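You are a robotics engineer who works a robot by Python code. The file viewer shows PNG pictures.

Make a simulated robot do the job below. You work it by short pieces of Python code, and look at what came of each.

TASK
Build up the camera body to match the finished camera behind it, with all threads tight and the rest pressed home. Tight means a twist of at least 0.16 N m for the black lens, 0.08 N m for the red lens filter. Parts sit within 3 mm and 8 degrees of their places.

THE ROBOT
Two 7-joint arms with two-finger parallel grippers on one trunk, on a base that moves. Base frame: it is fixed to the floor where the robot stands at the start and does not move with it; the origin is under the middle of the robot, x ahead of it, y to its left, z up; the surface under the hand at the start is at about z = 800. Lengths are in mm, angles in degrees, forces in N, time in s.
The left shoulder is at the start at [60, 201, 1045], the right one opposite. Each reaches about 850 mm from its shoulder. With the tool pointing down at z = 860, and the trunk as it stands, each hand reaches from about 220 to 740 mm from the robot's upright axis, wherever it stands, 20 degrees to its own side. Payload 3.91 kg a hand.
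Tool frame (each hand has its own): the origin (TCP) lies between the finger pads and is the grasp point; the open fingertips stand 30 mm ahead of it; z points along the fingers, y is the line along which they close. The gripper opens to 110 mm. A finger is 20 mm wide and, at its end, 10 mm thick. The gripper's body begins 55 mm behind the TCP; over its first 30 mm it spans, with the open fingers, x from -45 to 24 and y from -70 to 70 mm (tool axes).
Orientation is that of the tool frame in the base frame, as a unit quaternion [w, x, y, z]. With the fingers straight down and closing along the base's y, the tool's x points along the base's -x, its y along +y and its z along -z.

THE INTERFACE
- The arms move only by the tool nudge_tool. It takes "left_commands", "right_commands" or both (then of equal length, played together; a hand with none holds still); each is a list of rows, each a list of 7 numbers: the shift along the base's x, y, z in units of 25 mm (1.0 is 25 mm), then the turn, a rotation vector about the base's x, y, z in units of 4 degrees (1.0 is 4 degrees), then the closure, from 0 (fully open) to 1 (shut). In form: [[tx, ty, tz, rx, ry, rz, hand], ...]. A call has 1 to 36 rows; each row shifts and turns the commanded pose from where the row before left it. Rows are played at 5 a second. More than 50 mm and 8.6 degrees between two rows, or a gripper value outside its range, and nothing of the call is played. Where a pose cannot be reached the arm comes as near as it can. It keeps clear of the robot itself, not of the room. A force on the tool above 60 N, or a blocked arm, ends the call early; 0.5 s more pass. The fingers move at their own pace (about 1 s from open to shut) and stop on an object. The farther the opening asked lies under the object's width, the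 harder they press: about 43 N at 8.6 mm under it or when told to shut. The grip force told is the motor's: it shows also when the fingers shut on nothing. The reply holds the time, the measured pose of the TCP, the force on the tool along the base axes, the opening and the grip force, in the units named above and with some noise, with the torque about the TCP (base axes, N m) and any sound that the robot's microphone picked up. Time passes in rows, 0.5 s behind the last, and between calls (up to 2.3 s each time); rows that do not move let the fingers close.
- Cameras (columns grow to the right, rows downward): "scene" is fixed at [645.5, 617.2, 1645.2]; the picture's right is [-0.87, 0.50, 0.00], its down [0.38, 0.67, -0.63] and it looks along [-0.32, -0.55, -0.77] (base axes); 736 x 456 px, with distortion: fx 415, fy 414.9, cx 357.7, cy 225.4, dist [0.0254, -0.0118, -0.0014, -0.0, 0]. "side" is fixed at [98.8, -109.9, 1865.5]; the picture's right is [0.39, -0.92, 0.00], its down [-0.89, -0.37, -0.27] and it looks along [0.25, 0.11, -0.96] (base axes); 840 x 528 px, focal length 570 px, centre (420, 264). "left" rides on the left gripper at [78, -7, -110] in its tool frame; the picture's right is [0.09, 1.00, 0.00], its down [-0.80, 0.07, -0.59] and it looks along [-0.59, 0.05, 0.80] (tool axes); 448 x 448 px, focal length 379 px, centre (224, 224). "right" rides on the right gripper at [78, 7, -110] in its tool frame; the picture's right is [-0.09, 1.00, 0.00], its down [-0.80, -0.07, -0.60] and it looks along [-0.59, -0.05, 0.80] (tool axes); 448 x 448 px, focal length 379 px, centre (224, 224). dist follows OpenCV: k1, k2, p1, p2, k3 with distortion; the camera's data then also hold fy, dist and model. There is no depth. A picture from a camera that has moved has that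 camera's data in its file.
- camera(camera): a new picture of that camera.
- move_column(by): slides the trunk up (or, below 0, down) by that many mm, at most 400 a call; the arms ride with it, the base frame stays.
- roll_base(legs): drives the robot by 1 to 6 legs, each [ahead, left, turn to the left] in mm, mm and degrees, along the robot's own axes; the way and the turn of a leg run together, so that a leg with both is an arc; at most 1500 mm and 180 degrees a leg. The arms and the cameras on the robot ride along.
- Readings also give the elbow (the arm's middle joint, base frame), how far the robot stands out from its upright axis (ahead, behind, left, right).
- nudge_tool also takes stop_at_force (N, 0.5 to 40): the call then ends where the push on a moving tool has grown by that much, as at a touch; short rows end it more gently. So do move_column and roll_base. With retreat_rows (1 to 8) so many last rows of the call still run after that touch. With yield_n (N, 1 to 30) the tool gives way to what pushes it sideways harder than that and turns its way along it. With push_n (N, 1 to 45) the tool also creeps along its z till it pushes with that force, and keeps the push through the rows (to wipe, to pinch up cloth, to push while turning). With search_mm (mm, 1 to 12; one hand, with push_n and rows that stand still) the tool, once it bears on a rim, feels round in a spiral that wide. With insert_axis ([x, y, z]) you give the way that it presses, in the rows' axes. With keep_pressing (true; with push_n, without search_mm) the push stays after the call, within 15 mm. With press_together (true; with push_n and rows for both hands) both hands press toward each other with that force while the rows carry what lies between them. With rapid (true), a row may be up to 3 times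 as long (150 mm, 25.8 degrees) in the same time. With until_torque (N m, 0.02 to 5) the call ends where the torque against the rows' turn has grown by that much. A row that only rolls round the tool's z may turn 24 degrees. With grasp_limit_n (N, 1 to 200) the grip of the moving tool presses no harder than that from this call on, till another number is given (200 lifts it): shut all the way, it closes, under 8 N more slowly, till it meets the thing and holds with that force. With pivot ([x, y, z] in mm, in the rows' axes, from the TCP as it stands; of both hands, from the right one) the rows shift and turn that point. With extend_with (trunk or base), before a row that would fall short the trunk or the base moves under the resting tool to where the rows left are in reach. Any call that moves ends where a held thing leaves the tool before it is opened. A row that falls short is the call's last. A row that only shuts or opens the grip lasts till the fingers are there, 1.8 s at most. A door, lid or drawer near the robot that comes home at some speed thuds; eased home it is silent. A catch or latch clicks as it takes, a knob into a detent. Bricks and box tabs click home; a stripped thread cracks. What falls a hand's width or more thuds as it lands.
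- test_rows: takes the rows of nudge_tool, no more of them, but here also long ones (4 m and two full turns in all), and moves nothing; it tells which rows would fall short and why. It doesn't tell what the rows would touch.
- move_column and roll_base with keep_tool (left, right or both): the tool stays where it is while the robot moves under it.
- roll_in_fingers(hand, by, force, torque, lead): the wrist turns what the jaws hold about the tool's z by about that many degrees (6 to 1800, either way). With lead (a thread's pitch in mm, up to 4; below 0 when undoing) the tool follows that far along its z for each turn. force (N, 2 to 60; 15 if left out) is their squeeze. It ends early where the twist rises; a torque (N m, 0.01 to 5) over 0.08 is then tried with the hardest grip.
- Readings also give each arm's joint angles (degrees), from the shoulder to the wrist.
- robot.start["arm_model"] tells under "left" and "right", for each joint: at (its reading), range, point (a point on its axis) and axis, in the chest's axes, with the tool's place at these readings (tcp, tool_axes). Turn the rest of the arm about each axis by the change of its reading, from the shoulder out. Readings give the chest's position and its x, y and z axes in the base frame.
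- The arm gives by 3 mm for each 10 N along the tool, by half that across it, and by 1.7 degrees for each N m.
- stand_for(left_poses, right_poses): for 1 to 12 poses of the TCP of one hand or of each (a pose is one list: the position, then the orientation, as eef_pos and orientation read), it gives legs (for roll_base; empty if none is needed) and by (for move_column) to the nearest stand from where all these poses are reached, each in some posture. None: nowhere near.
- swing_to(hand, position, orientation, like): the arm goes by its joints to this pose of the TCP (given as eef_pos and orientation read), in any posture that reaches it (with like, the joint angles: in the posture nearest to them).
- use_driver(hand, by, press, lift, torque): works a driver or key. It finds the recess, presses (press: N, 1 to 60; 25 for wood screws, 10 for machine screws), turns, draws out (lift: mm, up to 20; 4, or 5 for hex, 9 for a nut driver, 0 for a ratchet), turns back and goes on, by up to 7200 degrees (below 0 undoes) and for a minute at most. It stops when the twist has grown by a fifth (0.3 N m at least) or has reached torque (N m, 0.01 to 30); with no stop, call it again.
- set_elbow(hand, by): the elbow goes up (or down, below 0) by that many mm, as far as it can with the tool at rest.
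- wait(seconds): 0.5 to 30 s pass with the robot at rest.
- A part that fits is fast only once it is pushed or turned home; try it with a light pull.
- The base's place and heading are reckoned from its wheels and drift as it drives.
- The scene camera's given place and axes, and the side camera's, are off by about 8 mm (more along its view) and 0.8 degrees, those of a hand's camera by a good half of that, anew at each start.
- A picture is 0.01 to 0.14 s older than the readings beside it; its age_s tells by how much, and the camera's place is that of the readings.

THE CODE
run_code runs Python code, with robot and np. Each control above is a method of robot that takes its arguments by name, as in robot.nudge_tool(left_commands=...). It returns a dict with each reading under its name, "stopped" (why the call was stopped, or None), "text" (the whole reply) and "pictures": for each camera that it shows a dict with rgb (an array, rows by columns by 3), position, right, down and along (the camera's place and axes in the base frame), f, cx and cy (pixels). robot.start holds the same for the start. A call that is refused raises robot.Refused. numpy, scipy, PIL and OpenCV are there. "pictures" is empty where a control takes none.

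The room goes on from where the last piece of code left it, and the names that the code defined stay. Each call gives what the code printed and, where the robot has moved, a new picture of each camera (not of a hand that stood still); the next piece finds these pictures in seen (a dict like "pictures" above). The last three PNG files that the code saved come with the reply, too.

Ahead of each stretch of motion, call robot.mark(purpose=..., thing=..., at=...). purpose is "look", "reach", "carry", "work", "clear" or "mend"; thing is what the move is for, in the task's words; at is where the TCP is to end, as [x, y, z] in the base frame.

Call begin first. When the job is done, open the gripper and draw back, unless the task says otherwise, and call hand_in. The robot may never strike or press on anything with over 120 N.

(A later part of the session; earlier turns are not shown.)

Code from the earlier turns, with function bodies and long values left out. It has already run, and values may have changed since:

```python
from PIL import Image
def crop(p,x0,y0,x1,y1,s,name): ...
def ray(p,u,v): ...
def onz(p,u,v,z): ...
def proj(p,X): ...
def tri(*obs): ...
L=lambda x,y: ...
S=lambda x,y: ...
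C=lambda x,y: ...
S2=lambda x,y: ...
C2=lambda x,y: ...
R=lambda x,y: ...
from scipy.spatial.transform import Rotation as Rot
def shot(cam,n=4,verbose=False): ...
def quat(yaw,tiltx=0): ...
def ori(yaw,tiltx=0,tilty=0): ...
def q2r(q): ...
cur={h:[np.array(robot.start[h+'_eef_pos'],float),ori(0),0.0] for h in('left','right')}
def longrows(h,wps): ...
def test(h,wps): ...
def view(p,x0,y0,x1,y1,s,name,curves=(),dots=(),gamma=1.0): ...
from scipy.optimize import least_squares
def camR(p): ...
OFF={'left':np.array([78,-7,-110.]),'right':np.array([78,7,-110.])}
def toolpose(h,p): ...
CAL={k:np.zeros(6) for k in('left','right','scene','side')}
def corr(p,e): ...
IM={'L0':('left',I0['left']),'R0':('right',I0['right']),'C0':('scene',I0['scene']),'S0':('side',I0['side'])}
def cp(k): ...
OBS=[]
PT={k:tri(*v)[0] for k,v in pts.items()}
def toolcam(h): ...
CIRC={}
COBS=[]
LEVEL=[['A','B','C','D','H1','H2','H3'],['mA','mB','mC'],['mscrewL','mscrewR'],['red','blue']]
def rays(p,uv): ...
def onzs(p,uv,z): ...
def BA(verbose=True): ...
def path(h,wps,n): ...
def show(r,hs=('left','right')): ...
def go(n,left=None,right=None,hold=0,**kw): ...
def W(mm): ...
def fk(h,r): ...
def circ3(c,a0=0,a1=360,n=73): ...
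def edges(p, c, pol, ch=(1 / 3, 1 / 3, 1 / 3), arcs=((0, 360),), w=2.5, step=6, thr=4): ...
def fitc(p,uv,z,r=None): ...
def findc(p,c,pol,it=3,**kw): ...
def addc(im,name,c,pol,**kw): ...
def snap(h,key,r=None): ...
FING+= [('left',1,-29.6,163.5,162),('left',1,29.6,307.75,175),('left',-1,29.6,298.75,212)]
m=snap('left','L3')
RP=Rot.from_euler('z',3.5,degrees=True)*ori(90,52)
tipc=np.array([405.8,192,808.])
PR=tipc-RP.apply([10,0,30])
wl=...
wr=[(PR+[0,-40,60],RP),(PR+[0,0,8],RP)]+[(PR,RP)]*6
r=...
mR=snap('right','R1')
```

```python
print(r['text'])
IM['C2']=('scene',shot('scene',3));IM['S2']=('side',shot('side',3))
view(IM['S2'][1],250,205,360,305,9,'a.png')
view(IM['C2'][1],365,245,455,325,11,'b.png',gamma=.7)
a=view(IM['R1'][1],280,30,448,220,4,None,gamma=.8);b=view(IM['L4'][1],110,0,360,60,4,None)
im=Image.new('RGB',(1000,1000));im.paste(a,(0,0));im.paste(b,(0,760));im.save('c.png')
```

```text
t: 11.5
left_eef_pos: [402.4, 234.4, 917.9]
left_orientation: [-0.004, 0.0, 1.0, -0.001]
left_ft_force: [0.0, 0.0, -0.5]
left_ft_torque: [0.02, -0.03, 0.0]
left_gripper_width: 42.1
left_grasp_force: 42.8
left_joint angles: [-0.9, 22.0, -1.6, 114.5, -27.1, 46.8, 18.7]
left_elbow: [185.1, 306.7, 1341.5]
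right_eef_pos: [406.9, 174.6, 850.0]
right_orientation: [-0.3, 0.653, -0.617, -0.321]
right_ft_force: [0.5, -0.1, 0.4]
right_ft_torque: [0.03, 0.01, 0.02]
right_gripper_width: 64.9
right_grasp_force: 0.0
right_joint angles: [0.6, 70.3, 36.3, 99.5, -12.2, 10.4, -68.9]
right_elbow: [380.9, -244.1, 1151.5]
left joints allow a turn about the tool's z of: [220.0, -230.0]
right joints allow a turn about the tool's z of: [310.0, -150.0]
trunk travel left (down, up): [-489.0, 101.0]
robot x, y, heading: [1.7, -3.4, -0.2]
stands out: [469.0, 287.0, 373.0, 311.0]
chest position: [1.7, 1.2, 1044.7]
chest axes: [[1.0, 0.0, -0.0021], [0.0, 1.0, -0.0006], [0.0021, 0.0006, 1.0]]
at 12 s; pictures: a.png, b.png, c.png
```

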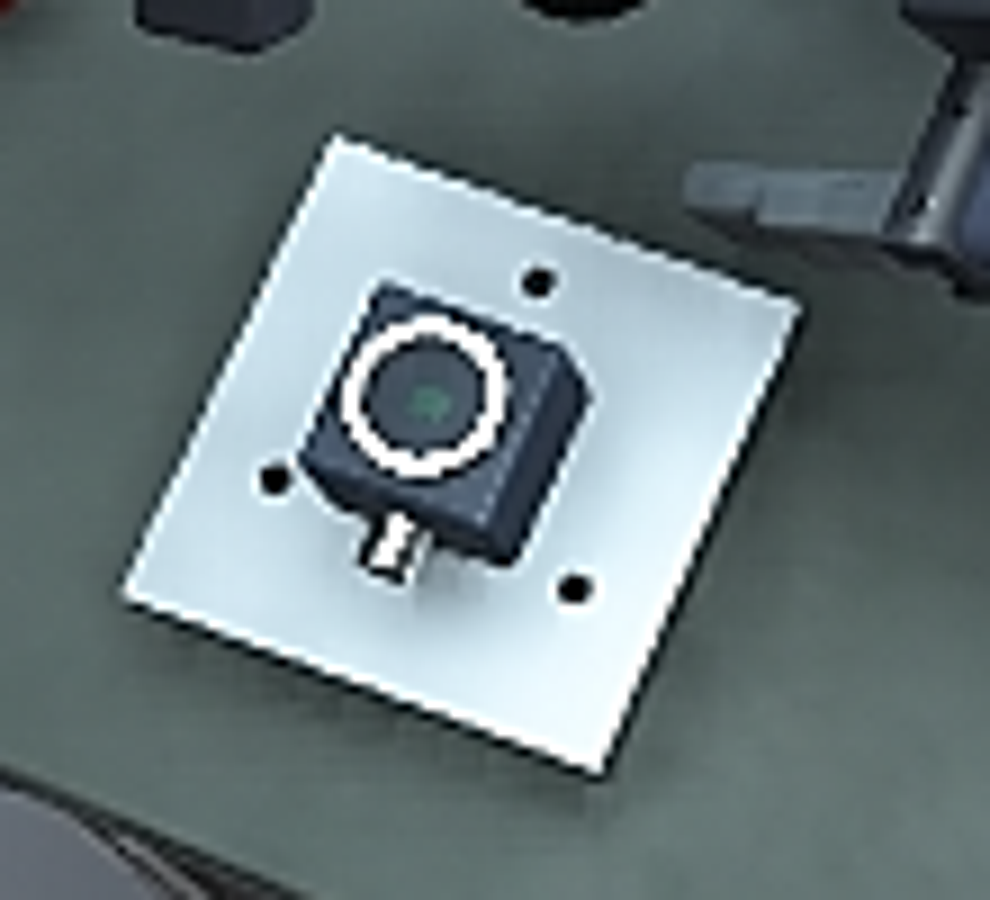

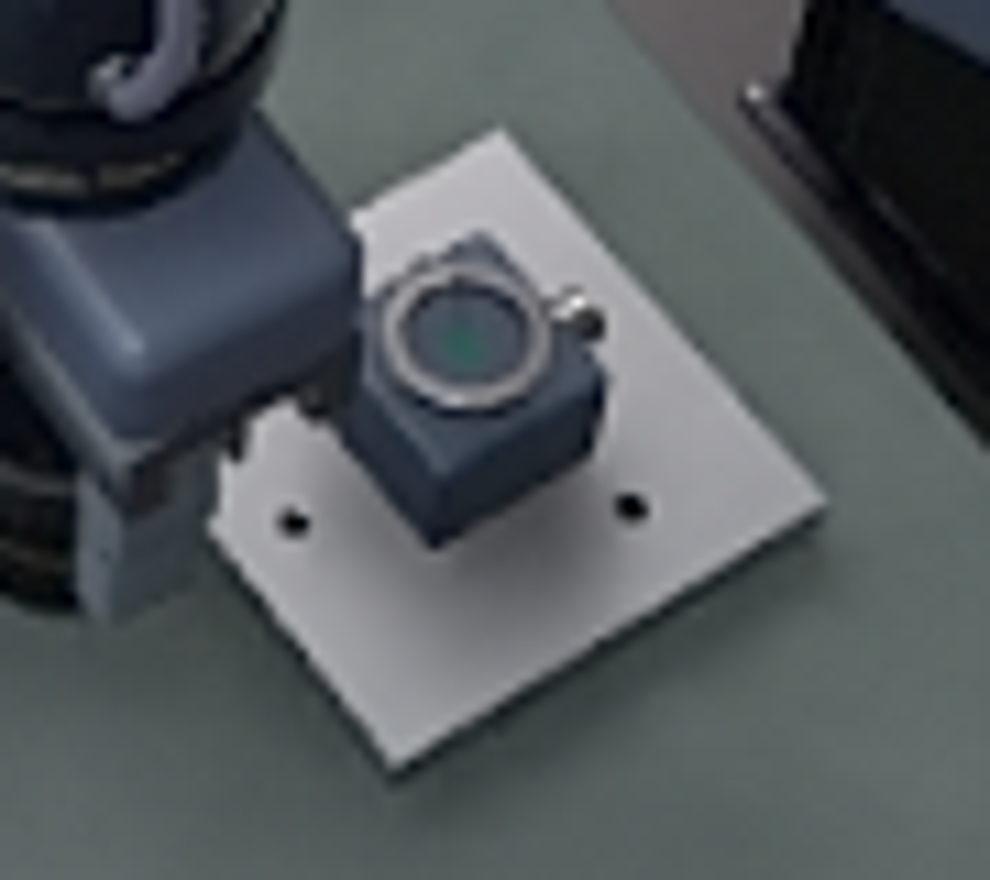

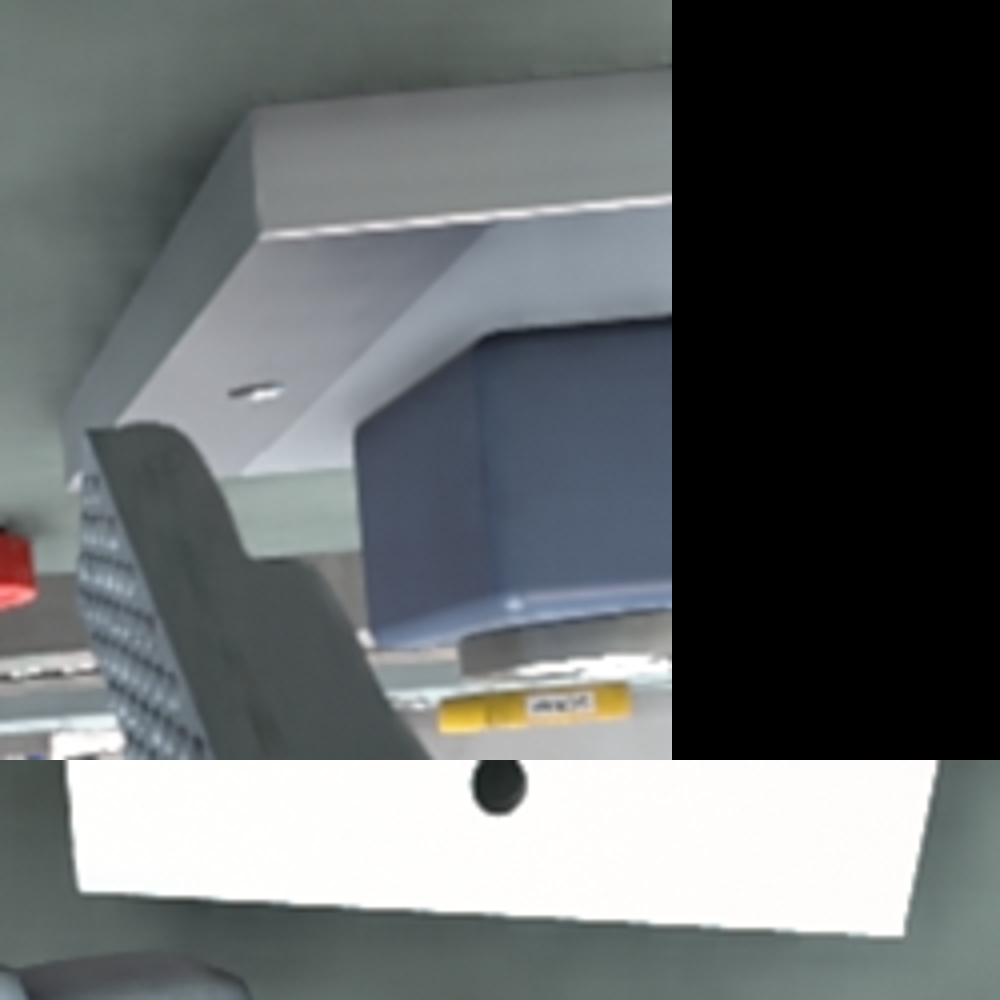

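```python
DEL={}
def cp(k): return corr(IM[k][1],CAL[IM[k][0]]+DEL.get(k,np.zeros(6)))
def BA(verbose=True,only=None):
    cams=list(CAL);pk=list(PT);ck=list(CIRC)
    used={o[0] for o in OBS}|{o[0] for o in COBS};hk=[k for k in IM if IM[k][0] in OFF and k in used]
    x0=np.r_[np.concatenate([CAL[c] for c in cams]),9.5,29.7,np.concatenate([PT[k] for k in pk]),np.concatenate([CIRC[k] for k in ck]),np.concatenate([DEL.get(k,np.zeros(6)) for k in hk])]
    def un(x):
        cal={c:x[6*i:6*i+6] for i,c in enumerate(cams)};o=26
        pt={k:x[o+3*i:o+3*i+3] for i,k in enumerate(pk)};o+=3*len(pk)
        ci={k:x[o+4*i:o+4*i+4] for i,k in enumerate(ck)};o+=4*len(ck)
        return cal,x[24],x[25],pt,ci,{k:x[o+6*i:o+6*i+6] for i,k in enumerate(hk)}
    def f(x,rep=False):
        cal,hw,tz,pt,ci,de=un(x);r=[];lab=[]
        cs={k:corr(IM[k][1],cal[IM[k][0]]+de.get(k,0)) for k in used}
        for im,k,u,v,s in OBS: r.append((proj(cs[im],pt[k])[0]-[u,v])/s);lab.append((im,k))
        tc={h:corr(toolcam(h),cal[h]) for h in OFF}
        for h,sx,y,u,v in FING: r.append((proj(tc[h],np.array([sx*hw,y,tz]))[0]-[u,v])/(0.7 if sx>0 else 1.2));lab.append((h,sx,y))
        for im,k,uv in COBS:
            c=ci[k];X=onzs(cs[im],uv,c[2]);sc=cs[im]['f']/np.linalg.norm(c[:3]-cs[im]['position'])
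            r.append((np.linalg.norm(X[:,:2]-c[:2],axis=1)-c[3])*sc/0.5*np.sqrt(6/len(uv)));lab.append((im,k))
        for c in cams:
            r.append(cal[c]/([3,3,5,.35,.35,.35] if c in OFF else [5,5,14,.55,.55,.55]));lab.append(c)
        for k in hk: r.append(de[k]/[.5,.5,.5,.07,.07,.07]);lab.append(k)
        r.append([(hw-9.7)/.5,(tz-30)/.7,(pt['H1'][2]-809)/4]);lab.append('pri')
        for g in LEVEL:
            z=np.array([(ci[k[1:]] if k[0]=='@' else pt[k])[2] for k in g]);r.append((z-z.mean())/.3);lab.append(g[0]+'lev')
        if rep:
            for l,q in zip(lab,r):
                if np.linalg.norm(q)>2.2: print('  big',l,round(float(np.linalg.norm(q)),1))
        return np.concatenate(r)
    s=least_squares(f,x0,x_scale='jac',max_nfev=8)
    cal,hw,tz,pt,ci,de=un(s.x);CAL.update(cal);PT.update(pt);CIRC.update(ci);DEL.update(de)
    sd=un(np.sqrt(np.diag(np.linalg.pinv(s.jac.T@s.jac))))
    if verbose:
        f(s.x,True);print('cost',s.cost,'hw',hw,'tz',tz)
        for c in cams: print(c,cal[c],sd[0][c])
        for k in pk:
            if only is None or only(k): print(k,pt[k],sd[3][k])
        for k in ck: print(k,ci[k],sd[4][k])
for k,(x,y) in {'A':(602,774),'B':(122,596),'C':(336,133),'D':(802,305),'H1':(574,589),'H2':(275,479),'H3':(538,283)}.items():
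    OBS.append(('S2','n'+k,250+x/9,205+y/9,.4));PT['n'+k]=onz(cp('S2'),250+x/9,205+y/9,808);LEVEL[0].append('n'+k)
for k,(x,y) in {'A':(499,125),'B':(828,502),'C':(392,770),'H2':(631,507),'H3':(293,522)}.items(): OBS.append(('C2','n'+k,365+x/11,245+y/11,.4))
for k,(x,y) in {'D':(79,891),'C':(903,937),'H3':(499,785)}.items(): OBS.append(('L4','n'+k,110+x/4,(y-760)/4,.6))
for k,(x,y) in {'D':(259,236),'H3':(257,391),'C':(67,490)}.items(): OBS.append(('R1','n'+k,280+x/4,30+y/4,.9))
OBS.append(('R1','red',100+657/4,100+322/4,.7))
FING+=[('right',1,-32.4,100+132/4,100+209/4),('right',-1,-32.4,100+174/4,100+370/4),('right',1,32.4,100+806/4,100+151/4)]
c0=np.mean([PT['nH%d'%i] for i in(1,2,3)],0)
for im in('S2','C2'): addc(im,'nmount',[c0[0],c0[1],846.2,13],+1,w=1.2)
LEVEL.append(['@mount','@nmount'])
BA()
print(np.mean([PT['nH%d'%i] for i in(1,2,3)],0),np.mean([PT['n'+i] for i in 'ABCD'],0))
# lens boss seen from the right camera
for nm_,(x,y) in {'bossL':(441,591),'bossR':(630,577),'shL':(380,636),'shR':(698,612)}.items():
    o,d=ray(cp('R1'),100+x/4,100+y/4);print(nm_,o+d*(235-o[1])/d[1])
for nm_,(x,y) in {'fb':(655,244),'fs':(655,253),'ft':(657,305),'bl':(578,262),'br':(727,251)}.items():
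    o,d=ray(cp('R1'),100+x/4,100+y/4);print(nm_,o+d*((388 if nm_[0]=='b' else 368)-o[1])/d[1])
```

```text
S2 nmount [303.1  228.1  846.2   12.89] 60 0.37
C2 nmount [303.6  227.94 846.2   12.93] 59 0.33
  big ('L2', 'lens') 2.5
  big scene 2.4
cost 38.77137285569447 hw 9.420716857169063 tz 29.254825614767604
left [-3.47 -3.86 -2.86  0.21 -0.13 -0.33] [0.52 0.6  0.63 0.15 0.17 0.11]
right [ 0.85  2.11  6.08 -0.42  0.34  0.18] [0.48 0.59 0.61 0.16 0.16 0.11]
scene [-1.61 -2.34 26.47 -0.24 -0.13  0.71] [3.18 3.06 2.42 0.18 0.19 0.15]
side [-1.23 -0.02 17.02  0.07 -0.32 -0.08] [3.62 3.64 2.72 0.19 0.18 0.12]
A [350.41 177.69 810.67] [0.63 0.65 0.72]
B [342.74 286.82 810.66] [0.54 0.5  0.72]
C [452.21 294.17 810.78] [0.76 0.63 0.72]
D [459.58 184.79 810.73] [0.81 0.73 0.72]
H1 [383.41 199.88 810.76] [0.67 0.65 0.72]
H2 [378.73 268.6  810.76] [0.6  0.54 0.72]
H3 [440.47 238.23 810.77] [0.75 0.68 0.72]
mount [400.47 235.61 847.73] [0.74 0.61 1.41]
red [363.84 388.1  813.87] [0.62 0.67 0.97]
mred [ 620.24 -141.1   919.25] [1.67 1.49 2.02]
mdiff [ 619.88 -142.    913.34] [1.67 1.5  2.03]
ring [ 390.04 -320.82  894.89] [1.59 1.87 2.38]
blue [ 512.86 -430.66  813.9 ] [1.83 2.12 1.05]
mA [ 565.49 -196.29  823.25] [1.45 1.39 1.59]
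mB [565.28 -86.32 823.22] [1.36 1.17 1.58]
mC [674.84 -86.71 823.19] [1.64 1.27 1.58]
mscrewL [619.7  -59.58 805.97] [1.52 1.18 1.83]
mscrewR [ 619.49 -222.52  805.99] [1.81 1.59 1.86]
diff [707.99 205.31 809.56] [1.44 1.25 2.08]
nA [250.3  170.7  810.76] [0.78 0.82 0.72]
nB [245.84 280.76 810.7 ] [0.78 0.77 0.72]
nC [355.31 285.26 810.71] [0.49 0.57 0.7 ]
nD [359.7  177.06 810.77] [0.47 0.56 0.65]
nH1 [284.   193.58 810.74] [0.9  0.93 0.73]
nH2 [281.18 262.16 810.76] [0.76 0.76 0.72]
nH3 [342.6  230.26 810.86] [0.46 0.51 0.69]
mount [400.8  235.58 848.45  12.8 ] [0.58 0.49 0.79 0.12]
red [364.24 387.86 814.82  22.12] [0.62 0.56 0.93 0.14]
lens [251.67 314.4  849.88  20.97] [0.45 0.38 0.91 0.13]
nmount [302.49 228.7  848.44  12.81] [0.61 0.62 0.84 0.3 ]
[302.59 228.67 810.79] [302.79 228.45 810.73]
bossL [412.89 235.   864.98]
bossR [389.2  235.   865.06]
shL [420.9  235.   869.99]
shR [381.06 235.   870.08]
fb [365.64 368.   799.65]
fs [365.79 368.   801.57]
ft [366.25 368.   812.73]
bl [380.84 388.   798.82]
br [346.85 388.   798.86]
at 12 s; pictures: none, as the robot has not moved
```

```python
MC=np.array([302.6,228.6])
RP=Rot.from_euler('z',2.4,degrees=True)*ori(90,52)
tipc=np.array([304.4,185.5,810.7]);PR=tipc-RP.apply([10,0,30]);print(PR)
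cur['left'][0]=np.array([401.7,234.7,918.6]);cur['right'][0]=mR.copy()
wl=[([*MC,918],ori(0)),([*MC,896],ori(0)),([*MC,896],ori(-50)),([*MC,896],ori(-100)),([*MC,896],ori(0)),([*MC,896],ori(45)),([*MC,896],ori(90))]
wr=[(PR+[0,0,8],RP)]+[(PR,RP)]*6
t=robot.test_rows(left_commands=longrows('left',wl),right_commands=longrows('right',wr))['text'];print(t)
if 'every row' in t:
    robot.mark(purpose='carry',thing='black lens',at=[302.6,228.6,900])
    r=go(8,left=[([325,230,918],ori(0),1),([*MC,909],ori(0),1)],right=[(PR+[23,0,13],RP,W(64)),(PR+[0,0,6],RP,W(64))])
    mL=snap('left','L5');mR=snap('right','R2')
    view(IM['R2'][1],100,100,360,320,4,'a.png',[proj(cp('R2'),circ3(CIRC['nmount'])),proj(cp('R2'),[PT['n'+k] for k in 'ABCDA'])],gamma=.7)
    view(IM['L5'][1],80,0,400,320,3,'b.png',[proj(cp('L5'),circ3(CIRC['nmount'])),proj(cp('L5'),[PT['n'+k] for k in 'ABCDA'])],[proj(cp('L5'),[PT['nH%d'%k] for k in(1,2,3)])],gamma=.7)
```

```text
[305.13 168.03 837.05]
every row is in reach
t: 13.5
left_eef_pos: [305.0, 229.2, 908.4]
left_orientation: [-0.003, 0.0, 1.0, -0.001]
left_ft_force: [-0.2, -0.3, -0.4]
left_ft_torque: [0.0, -0.03, 0.01]
left_gripper_width: 42.1
left_grasp_force: 43.2
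left_joint angles: [-2.7, 11.0, -3.2, 133.9, -31.5, 39.5, 24.9]
right_eef_pos: [304.2, 168.1, 842.2]
right_orientation: [-0.301, 0.647, -0.625, -0.316]
right_ft_force: [0.4, 1.2, 0.0]
right_ft_torque: [-0.04, -0.01, 0.0]
right_gripper_width: 64.9
right_grasp_force: 0.0
right_joint angles: [-5.3, 67.4, 31.9, 118.5, -10.1, -10.5, -65.0]
left joints allow a turn about the tool's z of: [210.0, -240.0]
right joints allow a turn about the tool's z of: [350.0, -210.0]
L5 cam-tcp [305.96 230.34 909.45] eef [305.  229.2 908.4] fk [303.01 228.09 910.75]
R2 cam-tcp [305.48 168.95 841.67] eef [304.2 168.1 842.2] fk [302.29 166.62 842.05]
at 13 s; pictures: scene, right, left, side, a.png, b.png
```

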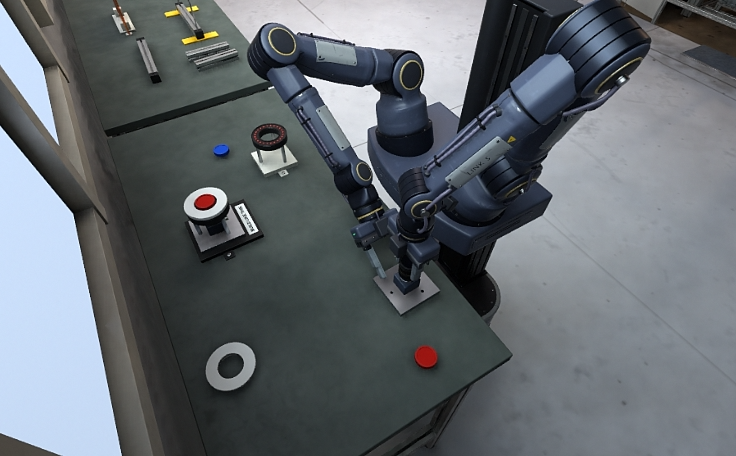

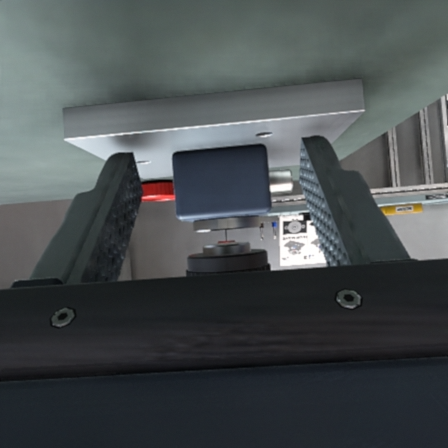

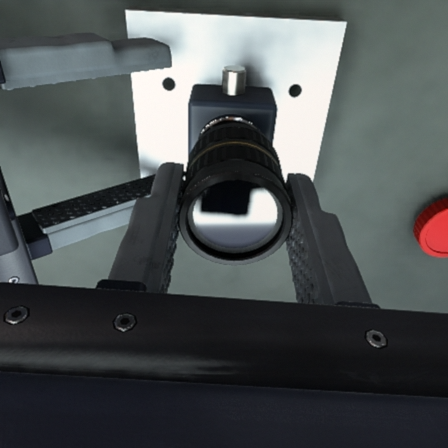

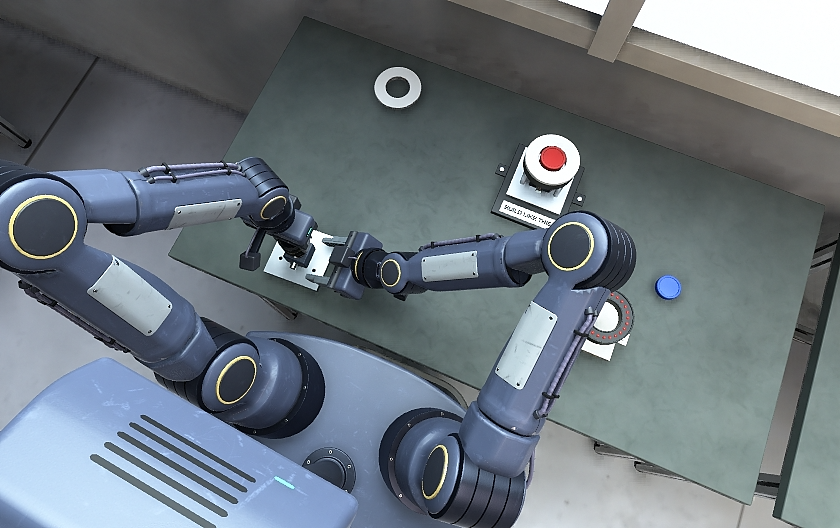

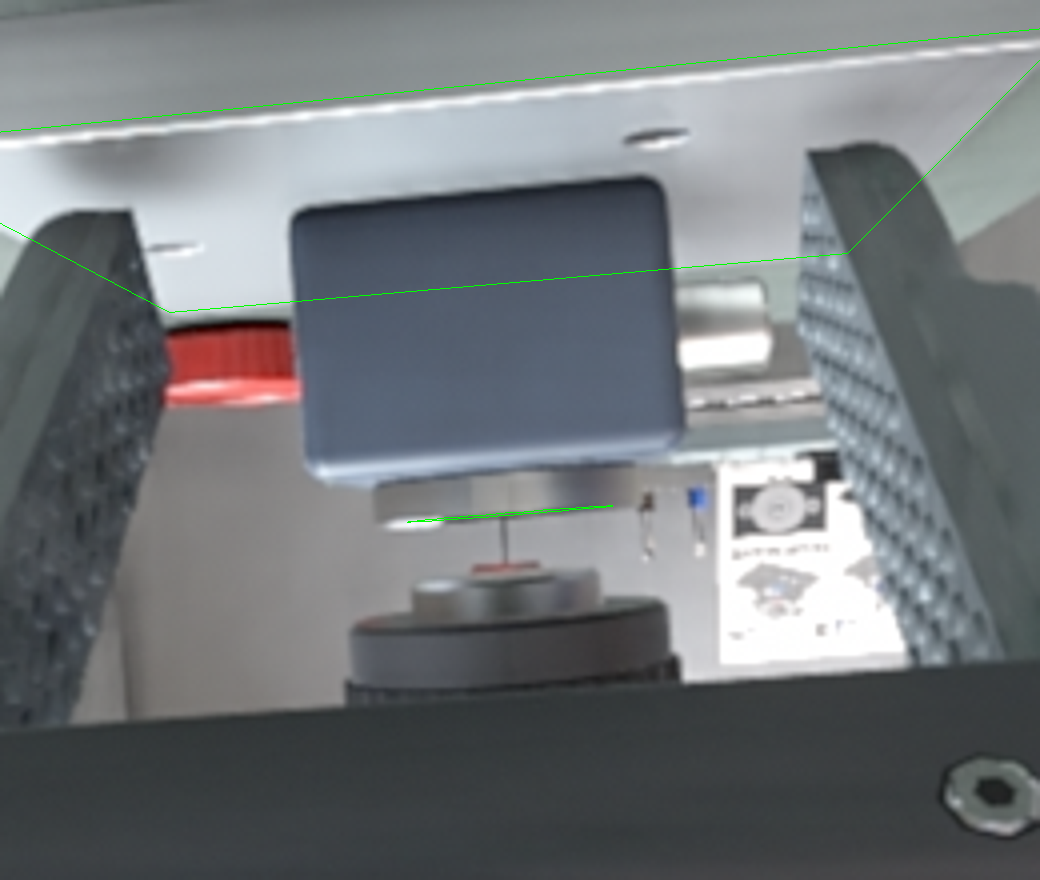

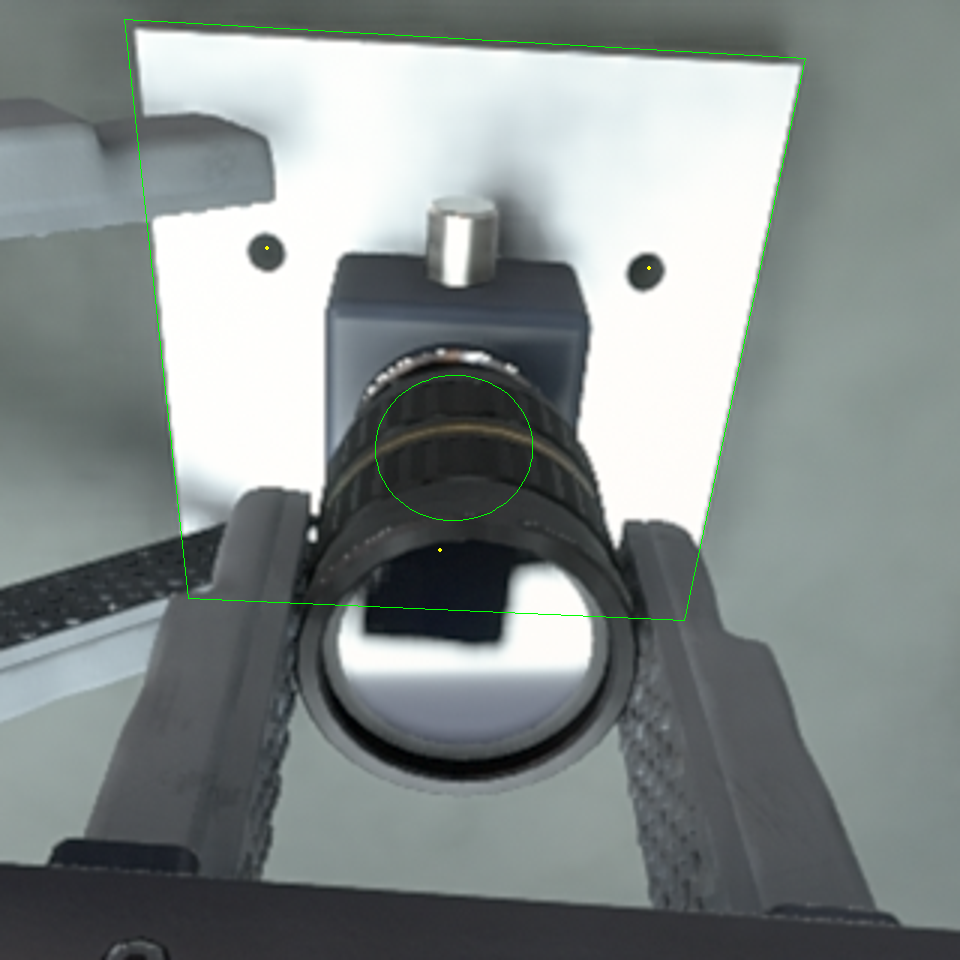

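```python
for k,(x,y) in {'A':(134,28),'B':(802,65),'H1':(266.5,252),'H2':(645.5,272)}.items(): OBS.append(('L5','n'+k,80+x/3,y/3,.5))
for k,(x,y) in {'H1':(656,139)}.items(): OBS.append(('R2','n'+k,100+x/4,100+y/4,.7))
BA(only=lambda k:k[0]=='n')
p=cp('L5')
uv=np.array([(297,655),(635,660),(465,796),(350,755),(580,757)])/3+[80,0]
for z in(904,905,906,907): print(fitc(p,uv,z))
robot.mark(purpose='work',thing='camera body (hold its plate down)',at=[float(x) for x in PR])
r=robot.nudge_tool(right_commands=[[0,0,-3/25,0,0,0,W(64)]]+[[0,0,0,0,0,0,W(64)]]*6,push_n=12,insert_axis=[0,0,-1],keep_pressing=True);show(r)
```

```text
big ('L2', 'lens') 2.5
  big right 2.2
  big scene 2.6
cost 42.92509622850831 hw 9.422125458004706 tz 29.116329250559527
left [-3.5  -3.73 -3.07  0.21 -0.12 -0.34] [0.51 0.59 0.62 0.15 0.16 0.11]
right [ 0.74  2.18  6.   -0.42  0.38  0.19] [0.47 0.58 0.61 0.16 0.15 0.11]
scene [-0.8  -2.86 27.75 -0.28 -0.17  0.76] [3.14 3.05 2.34 0.18 0.18 0.15]
side [-2.1  -0.02 18.58  0.09 -0.3  -0.08] [3.57 3.63 2.61 0.19 0.18 0.12]
nA [251.01 172.   811.14] [0.44 0.52 0.63]
nB [246.4  280.52 811.11] [0.45 0.53 0.63]
nC [355.36 285.24 811.12] [0.46 0.54 0.61]
nD [359.76 177.12 811.15] [0.44 0.54 0.57]
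nH1 [284.29 193.62 811.3 ] [0.4  0.5  0.56]
nH2 [281.52 261.81 811.17] [0.46 0.51 0.63]
nH3 [342.67 230.28 811.26] [0.43 0.49 0.6 ]
mount [400.82 235.62 848.84  12.79] [0.53 0.47 0.73 0.12]
red [364.29 387.8  815.18  22.11] [0.58 0.54 0.87 0.14]
lens [251.84 314.39 849.98  20.99] [0.41 0.37 0.87 0.12]
nmount [302.69 228.83 848.81  12.78] [0.55 0.58 0.79 0.29]
(array([305.91, 229.98, 904.  ,  21.1 ]), array([ 0.11, -0.02,  0.28, -0.36, -0.06]))
(array([305.19, 229.88, 905.  ,  20.92]), array([ 0.11, -0.02,  0.28, -0.35, -0.06]))
(array([304.47, 229.78, 906.  ,  20.74]), array([ 0.11, -0.02,  0.28, -0.35, -0.06]))
(array([303.75, 229.68, 907.  ,  20.55]), array([ 0.11, -0.02,  0.28, -0.35, -0.06]))
t: 15.4
left_eef_pos: [304.9, 228.9, 908.7]
left_orientation: [-0.003, 0.0, 1.0, 0.0]
left_ft_force: [0.0, 0.2, -0.8]
left_mean force: [0.09, 0.04, -1.14]
left_ft_torque: [0.02, -0.02, -0.01]
left_gripper_width: 42.1
left_grasp_force: 42.4
left_joint angles: [-2.7, 11.1, -3.2, 133.8, -31.5, 39.5, 24.9]
right_eef_pos: [303.5, 168.2, 837.3]
right_orientation: [-0.307, 0.646, -0.621, -0.32]
right_ft_force: [-0.6, 0.2, 12.5]
right_mean force: [-0.07, -0.11, 12.6]
right_still pressing with: 12
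right_ft_torque: [0.22, -0.01, 0.0]
right_gripper_width: 64.9
right_grasp_force: 0.0
right_joint angles: [-4.6, 68.6, 32.0, 118.2, -11.1, -11.2, -65.4]
right joints allow a turn about the tool's z of: [350.0, -210.0]
at 15 s; pictures: scene, right, side
```

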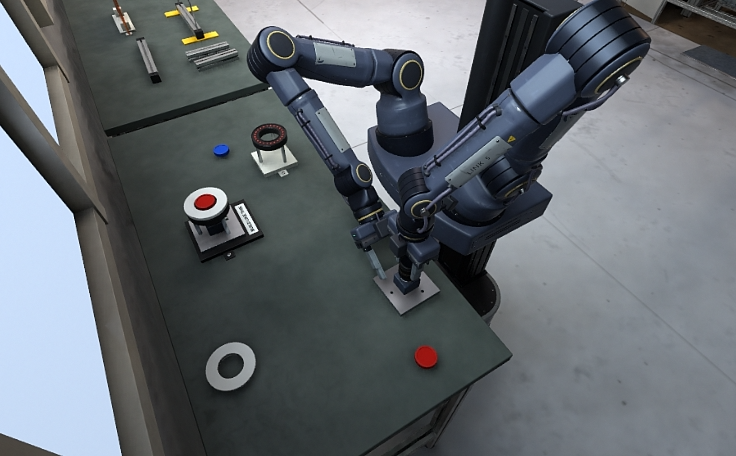

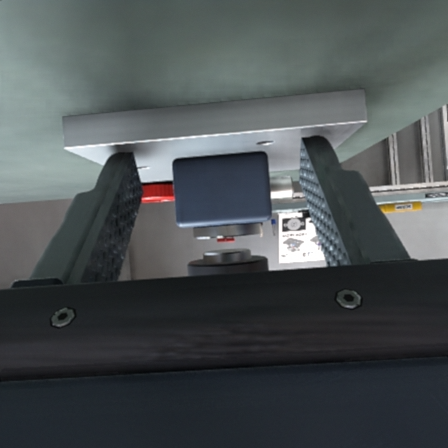

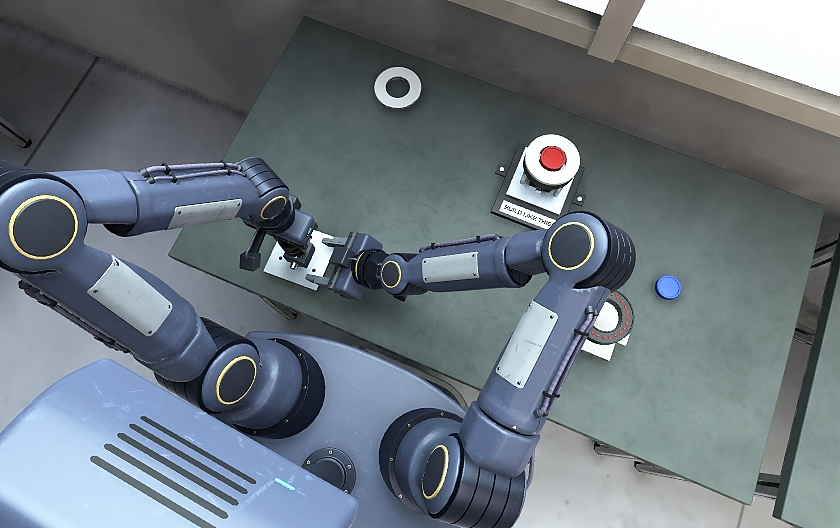

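```python
def sideview(name,box=(165,195,295,285),s=8):
    p=shot('right',3);im=view(p,*box,s,None,gamma=.7).rotate(180-4.3,Image.BICUBIC);im.save(name);return p
robot.mark(purpose='carry',thing='black lens',at=[303,228.6,900])
r=robot.nudge_tool(left_commands=[[-1.3/25,-.9/25,-3/25,0,-.3/4,0,1],[0,0,-2.5/25,0,0,0,1]]+[[0,0,0,0,0,0,1]]*6,push_n=5);show(r)
p=sideview('a.png')
```

```text
t: 17.1
left_eef_pos: [303.1, 229.0, 901.7]
left_orientation: [0.004, 0.0, 1.0, 0.001]
left_ft_force: [1.9, 0.4, 5.9]
left_mean force: [1.15, 0.6, 3.52]
left_ft_torque: [0.02, 0.0, -0.02]
left_gripper_width: 42.1
left_grasp_force: 42.9
left_joint angles: [-3.0, 12.3, -3.8, 135.0, -33.6, 36.9, 27.1]
right_eef_pos: [304.1, 168.3, 837.5]
right_orientation: [-0.307, 0.646, -0.621, -0.32]
right_ft_force: [-0.3, 0.2, 12.4]
right_mean force: [0.16, 0.22, 12.23]
right_still pressing with: 12
right_ft_torque: [0.24, 0.01, 0.01]
right_gripper_width: 64.9
right_grasp_force: 0.2
right_joint angles: [-4.5, 68.6, 32.1, 118.3, -11.2, -11.2, -65.5]
left joints allow a turn about the tool's z of: [210.0, -240.0]
at 17 s; pictures: scene, left, side, a.png
```

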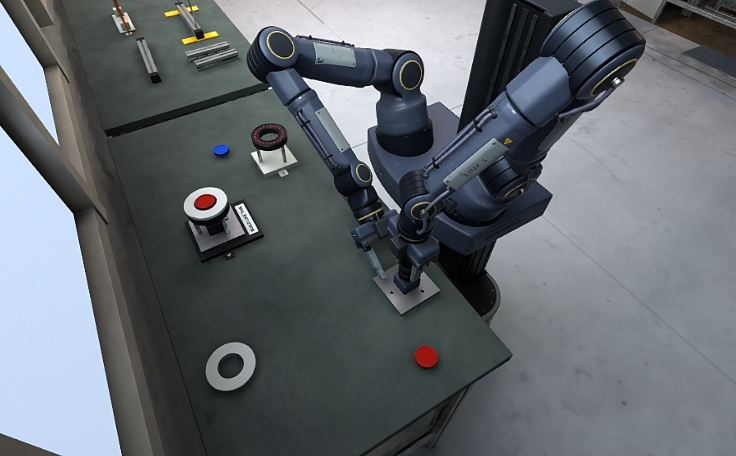

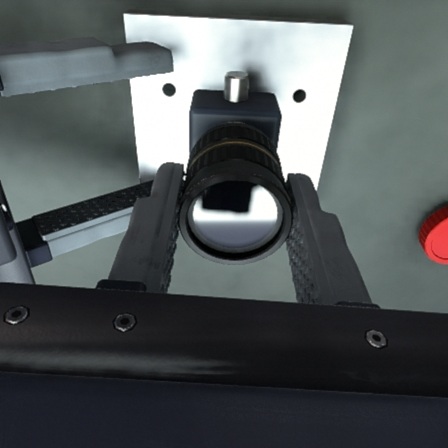

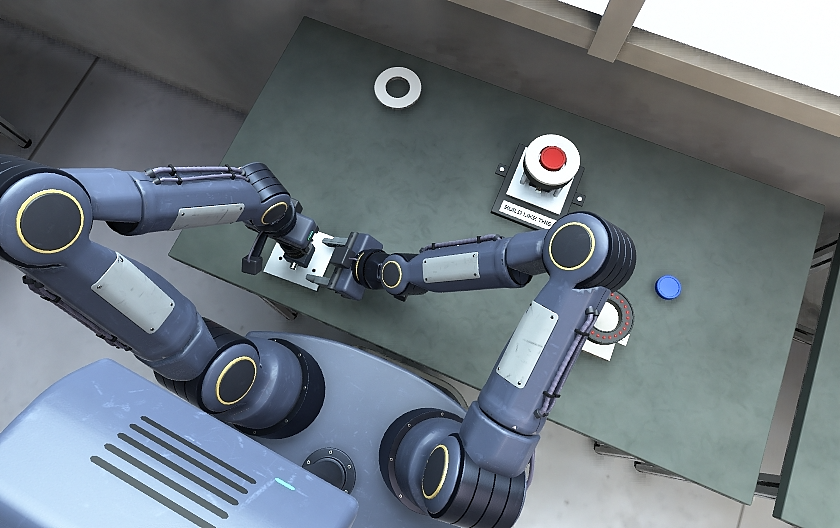

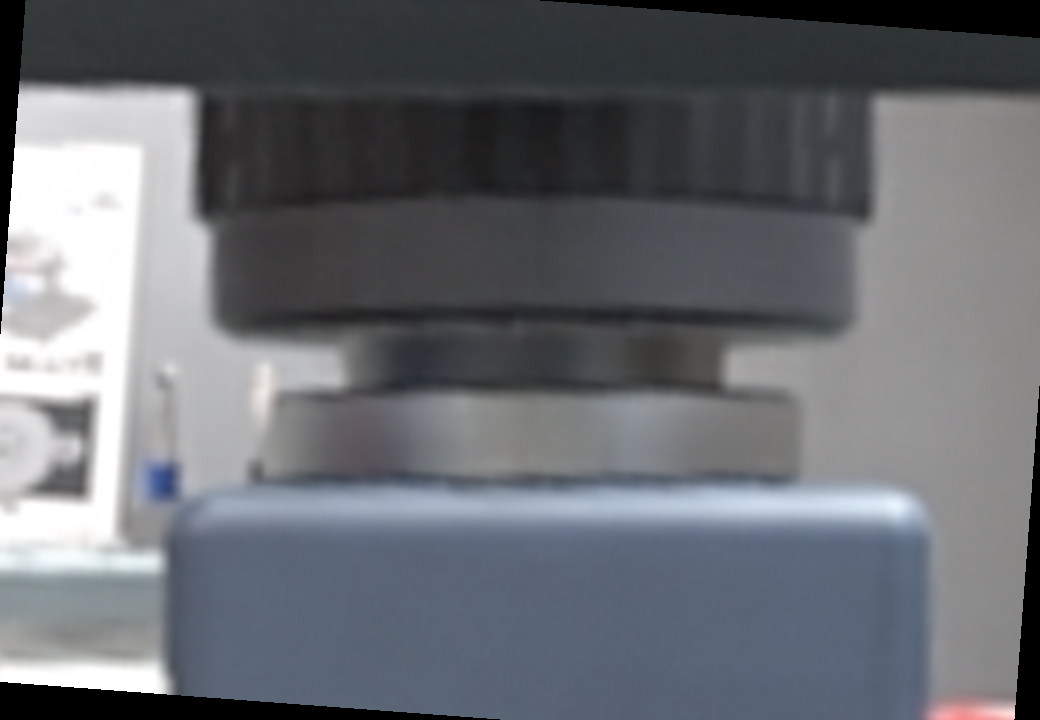

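```python
view(IM['R2'][1],165,195,295,285,8,None,gamma=.7).rotate(180-4.3,Image.BICUBIC).save('a.png')
mL=snap('left','L6')
def blob(p,u,v,rad=9):
    g=np.asarray(p['rgb'],float).mean(2);
    for it in range(2):
        yy,xx=np.mgrid[0:g.shape[0],0:g.shape[1]]+.5;m=(xx-u)**2+(yy-v)**2<rad**2
        hi=np.percentile(g[m],85);lo=np.percentile(g[m],10);w=np.clip((hi-g)/(hi-lo)*2-.5,0,1)*m;u,v=(w*xx).sum()/w.sum(),(w*yy).sum()/w.sum()
    return u,v
def platefrom(p,h1,h2):
    a=onz(p,*blob(p,*h1),811.2);b=onz(p,*blob(p,*h2),811.2);d=b-a;n=np.array([d[1],-d[0],0])/np.linalg.norm(d)
    return (a+b)/2+n*19.9,np.linalg.norm(d),np.degrees(np.arctan2(n[1],n[0]))
print(platefrom(cp('L5'),(169,84),(295,91)))
print(platefrom(cp('L6'),(169,89),(299,96)))
for z in(898,899): print(fitc(cp('L6'),uv,z)[0])
```

```text
L6 cam-tcp [303.73 228.15 901.54] eef [303.1 229.  901.7] fk [301.31 226.47 902.37]
(array([302.86, 228.48, 811.2 ]), np.float64(68.18634272941712), np.float64(2.386195467159947))
(array([302.48, 228.85, 811.2 ]), np.float64(68.32105430911245), np.float64(2.5443884242855233))
[303.31 228.68 898.    20.84]
[302.58 228.57 899.    20.66]
at 17 s; pictures: a.png
```

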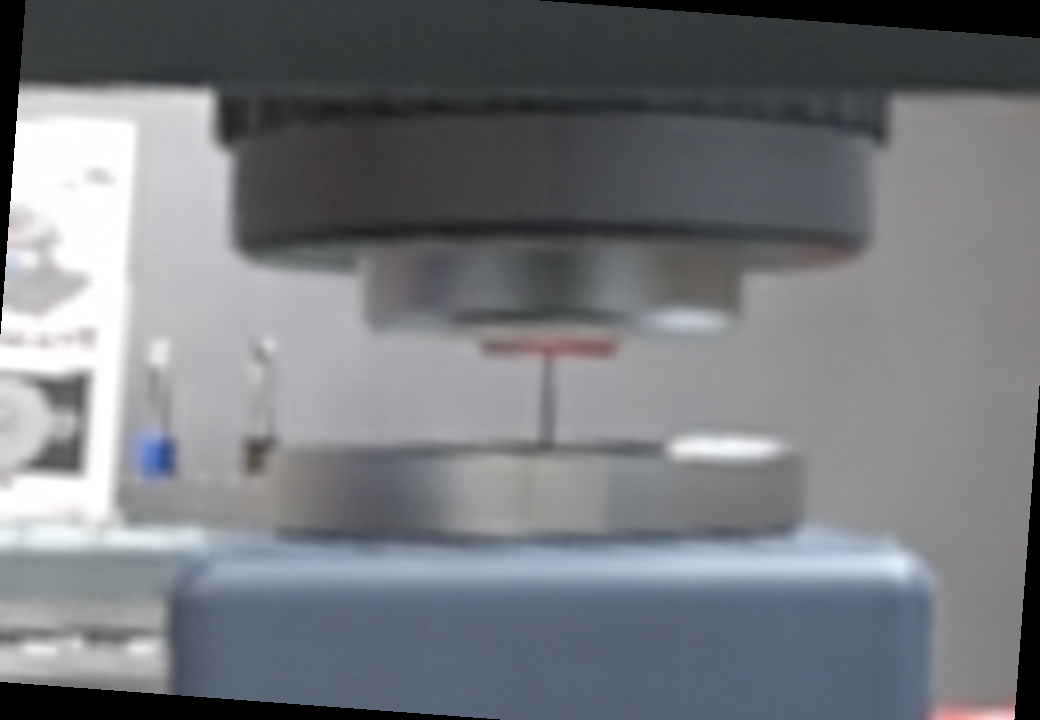

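```python
robot.mark(purpose='work',thing='black lens',at=[303,228.6,898])
r=robot.roll_in_fingers(hand='left',by=360,force=15,lead=1.5);show(r)
p=sideview('a.png')
```

```text
t: 30.4
left_eef_pos: [299.4, 228.7, 901.3]
left_orientation: [-0.001, 1.0, -0.001, 0.002]
left_ft_force: [0.3, -0.1, 0.8]
left_mean force: [1.45, -0.14, -1.05]
left_ft_torque: [0.01, 0.0, -0.02]
left_gripper_width: 64.3
left_grasp_force: 0.1
left_joint angles: [18.9, 12.8, 19.9, 135.3, -40.1, 39.8, -146.7]
right_eef_pos: [304.1, 168.4, 837.5]
right_orientation: [-0.307, 0.646, -0.621, -0.32]
right_ft_force: [0.9, 0.3, 11.6]
right_mean force: [0.15, -0.16, 11.82]
right_still pressing with: 12
right_ft_torque: [0.21, -0.05, -0.02]
right_gripper_width: 64.9
right_grasp_force: 0.1
right_joint angles: [-4.5, 68.6, 32.1, 118.3, -11.2, -11.2, -65.5]
fingers rolled: 360.0
strokes: 3
at 30 s; pictures: scene, left, side, a.png
```

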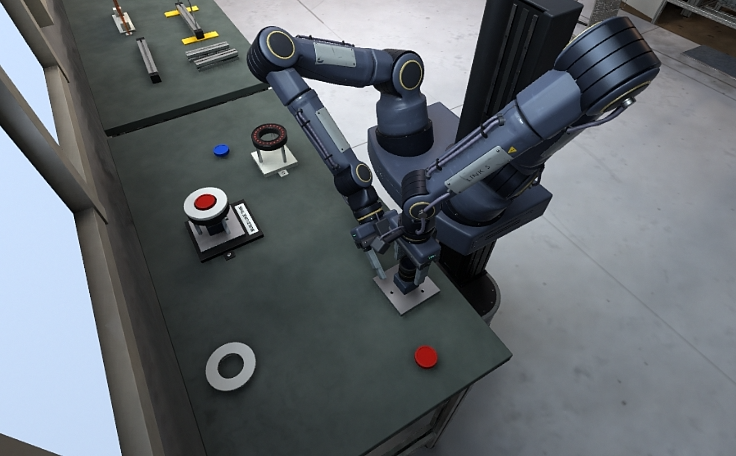

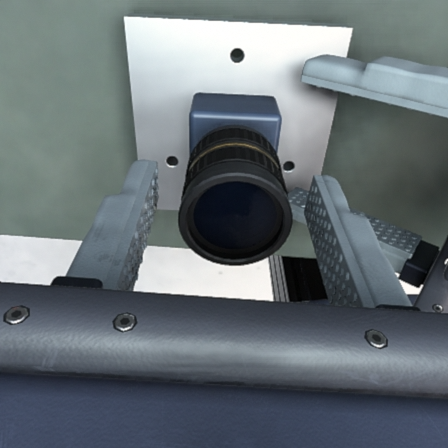

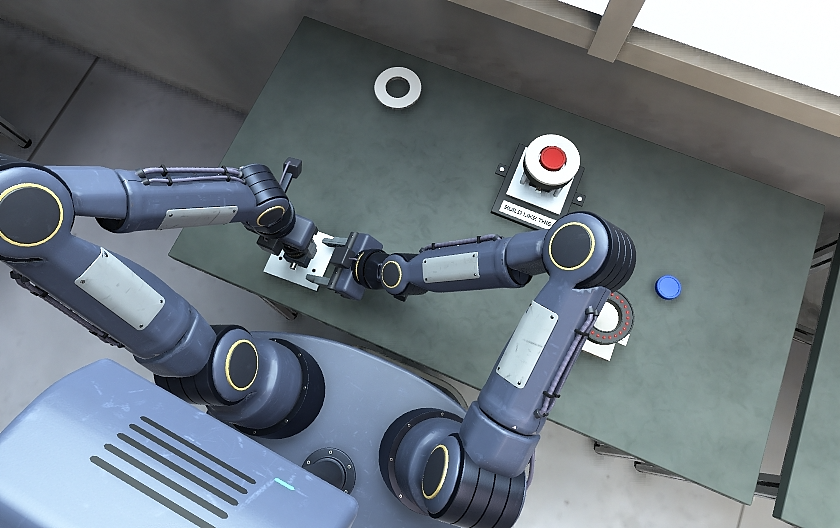

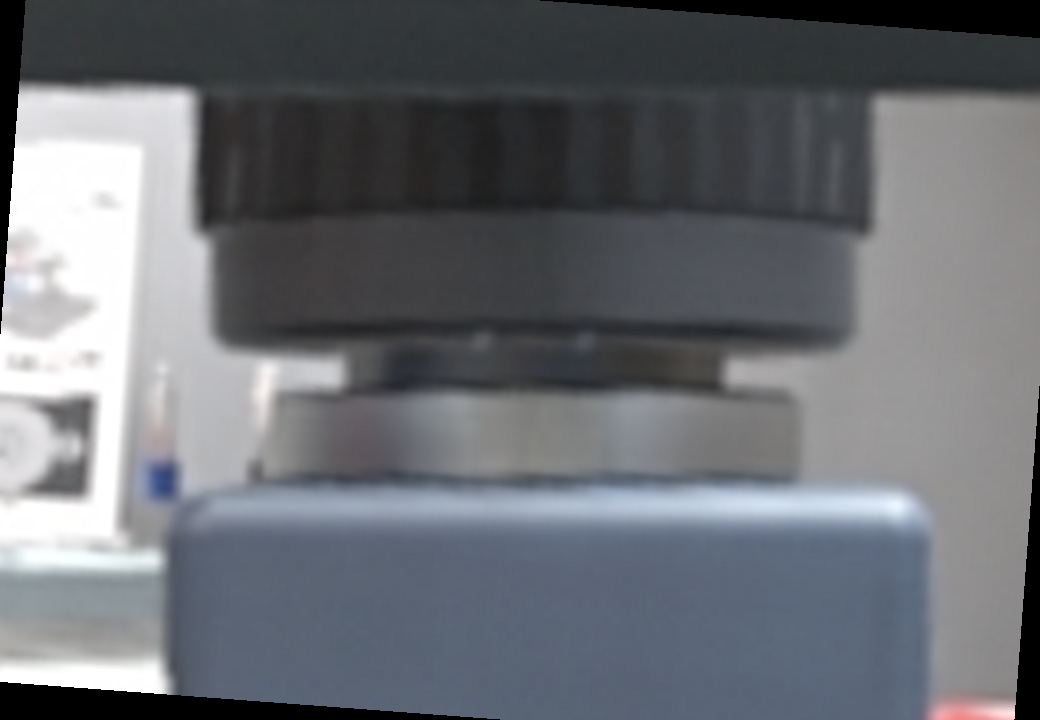

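```python
mL=snap('left','L7')
r=robot.roll_in_fingers(hand='left',by=1620,force=15,lead=0.9,torque=0.24);show(r)
p=sideview('a.png')
```

```text
L7 cam-tcp [299.73 227.66 900.42] eef [299.4 228.7 901.3] fk [299.19 226.46 902.  ]
t: 88.5
left_eef_pos: [302.7, 228.8, 900.7]
left_orientation: [0.006, 0.904, 0.428, -0.005]
left_ft_force: [0.5, 0.4, 0.0]
left_mean force: [0.02, 0.28, -0.55]
left_ft_torque: [-0.03, 0.02, 0.0]
left_gripper_width: 63.4
left_grasp_force: 0.0
left_joint angles: [9.9, 12.5, 9.3, 134.9, -35.7, 38.3, -100.6]
right_eef_pos: [304.1, 168.4, 837.5]
right_orientation: [-0.307, 0.646, -0.621, -0.32]
right_ft_force: [0.7, -0.2, 12.2]
right_mean force: [0.11, 0.11, 12.39]
right_still pressing with: 12
right_ft_torque: [0.22, 0.0, 0.03]
right_gripper_width: 64.9
right_grasp_force: 0.1
right_joint angles: [-4.5, 68.6, 32.1, 118.3, -11.2, -11.2, -65.5]
fingers rolled: 1053.0
strokes: 8
stopped: the twist at the wrist rose to the torque asked for
at 88 s; pictures: scene, left, side, a.png
```

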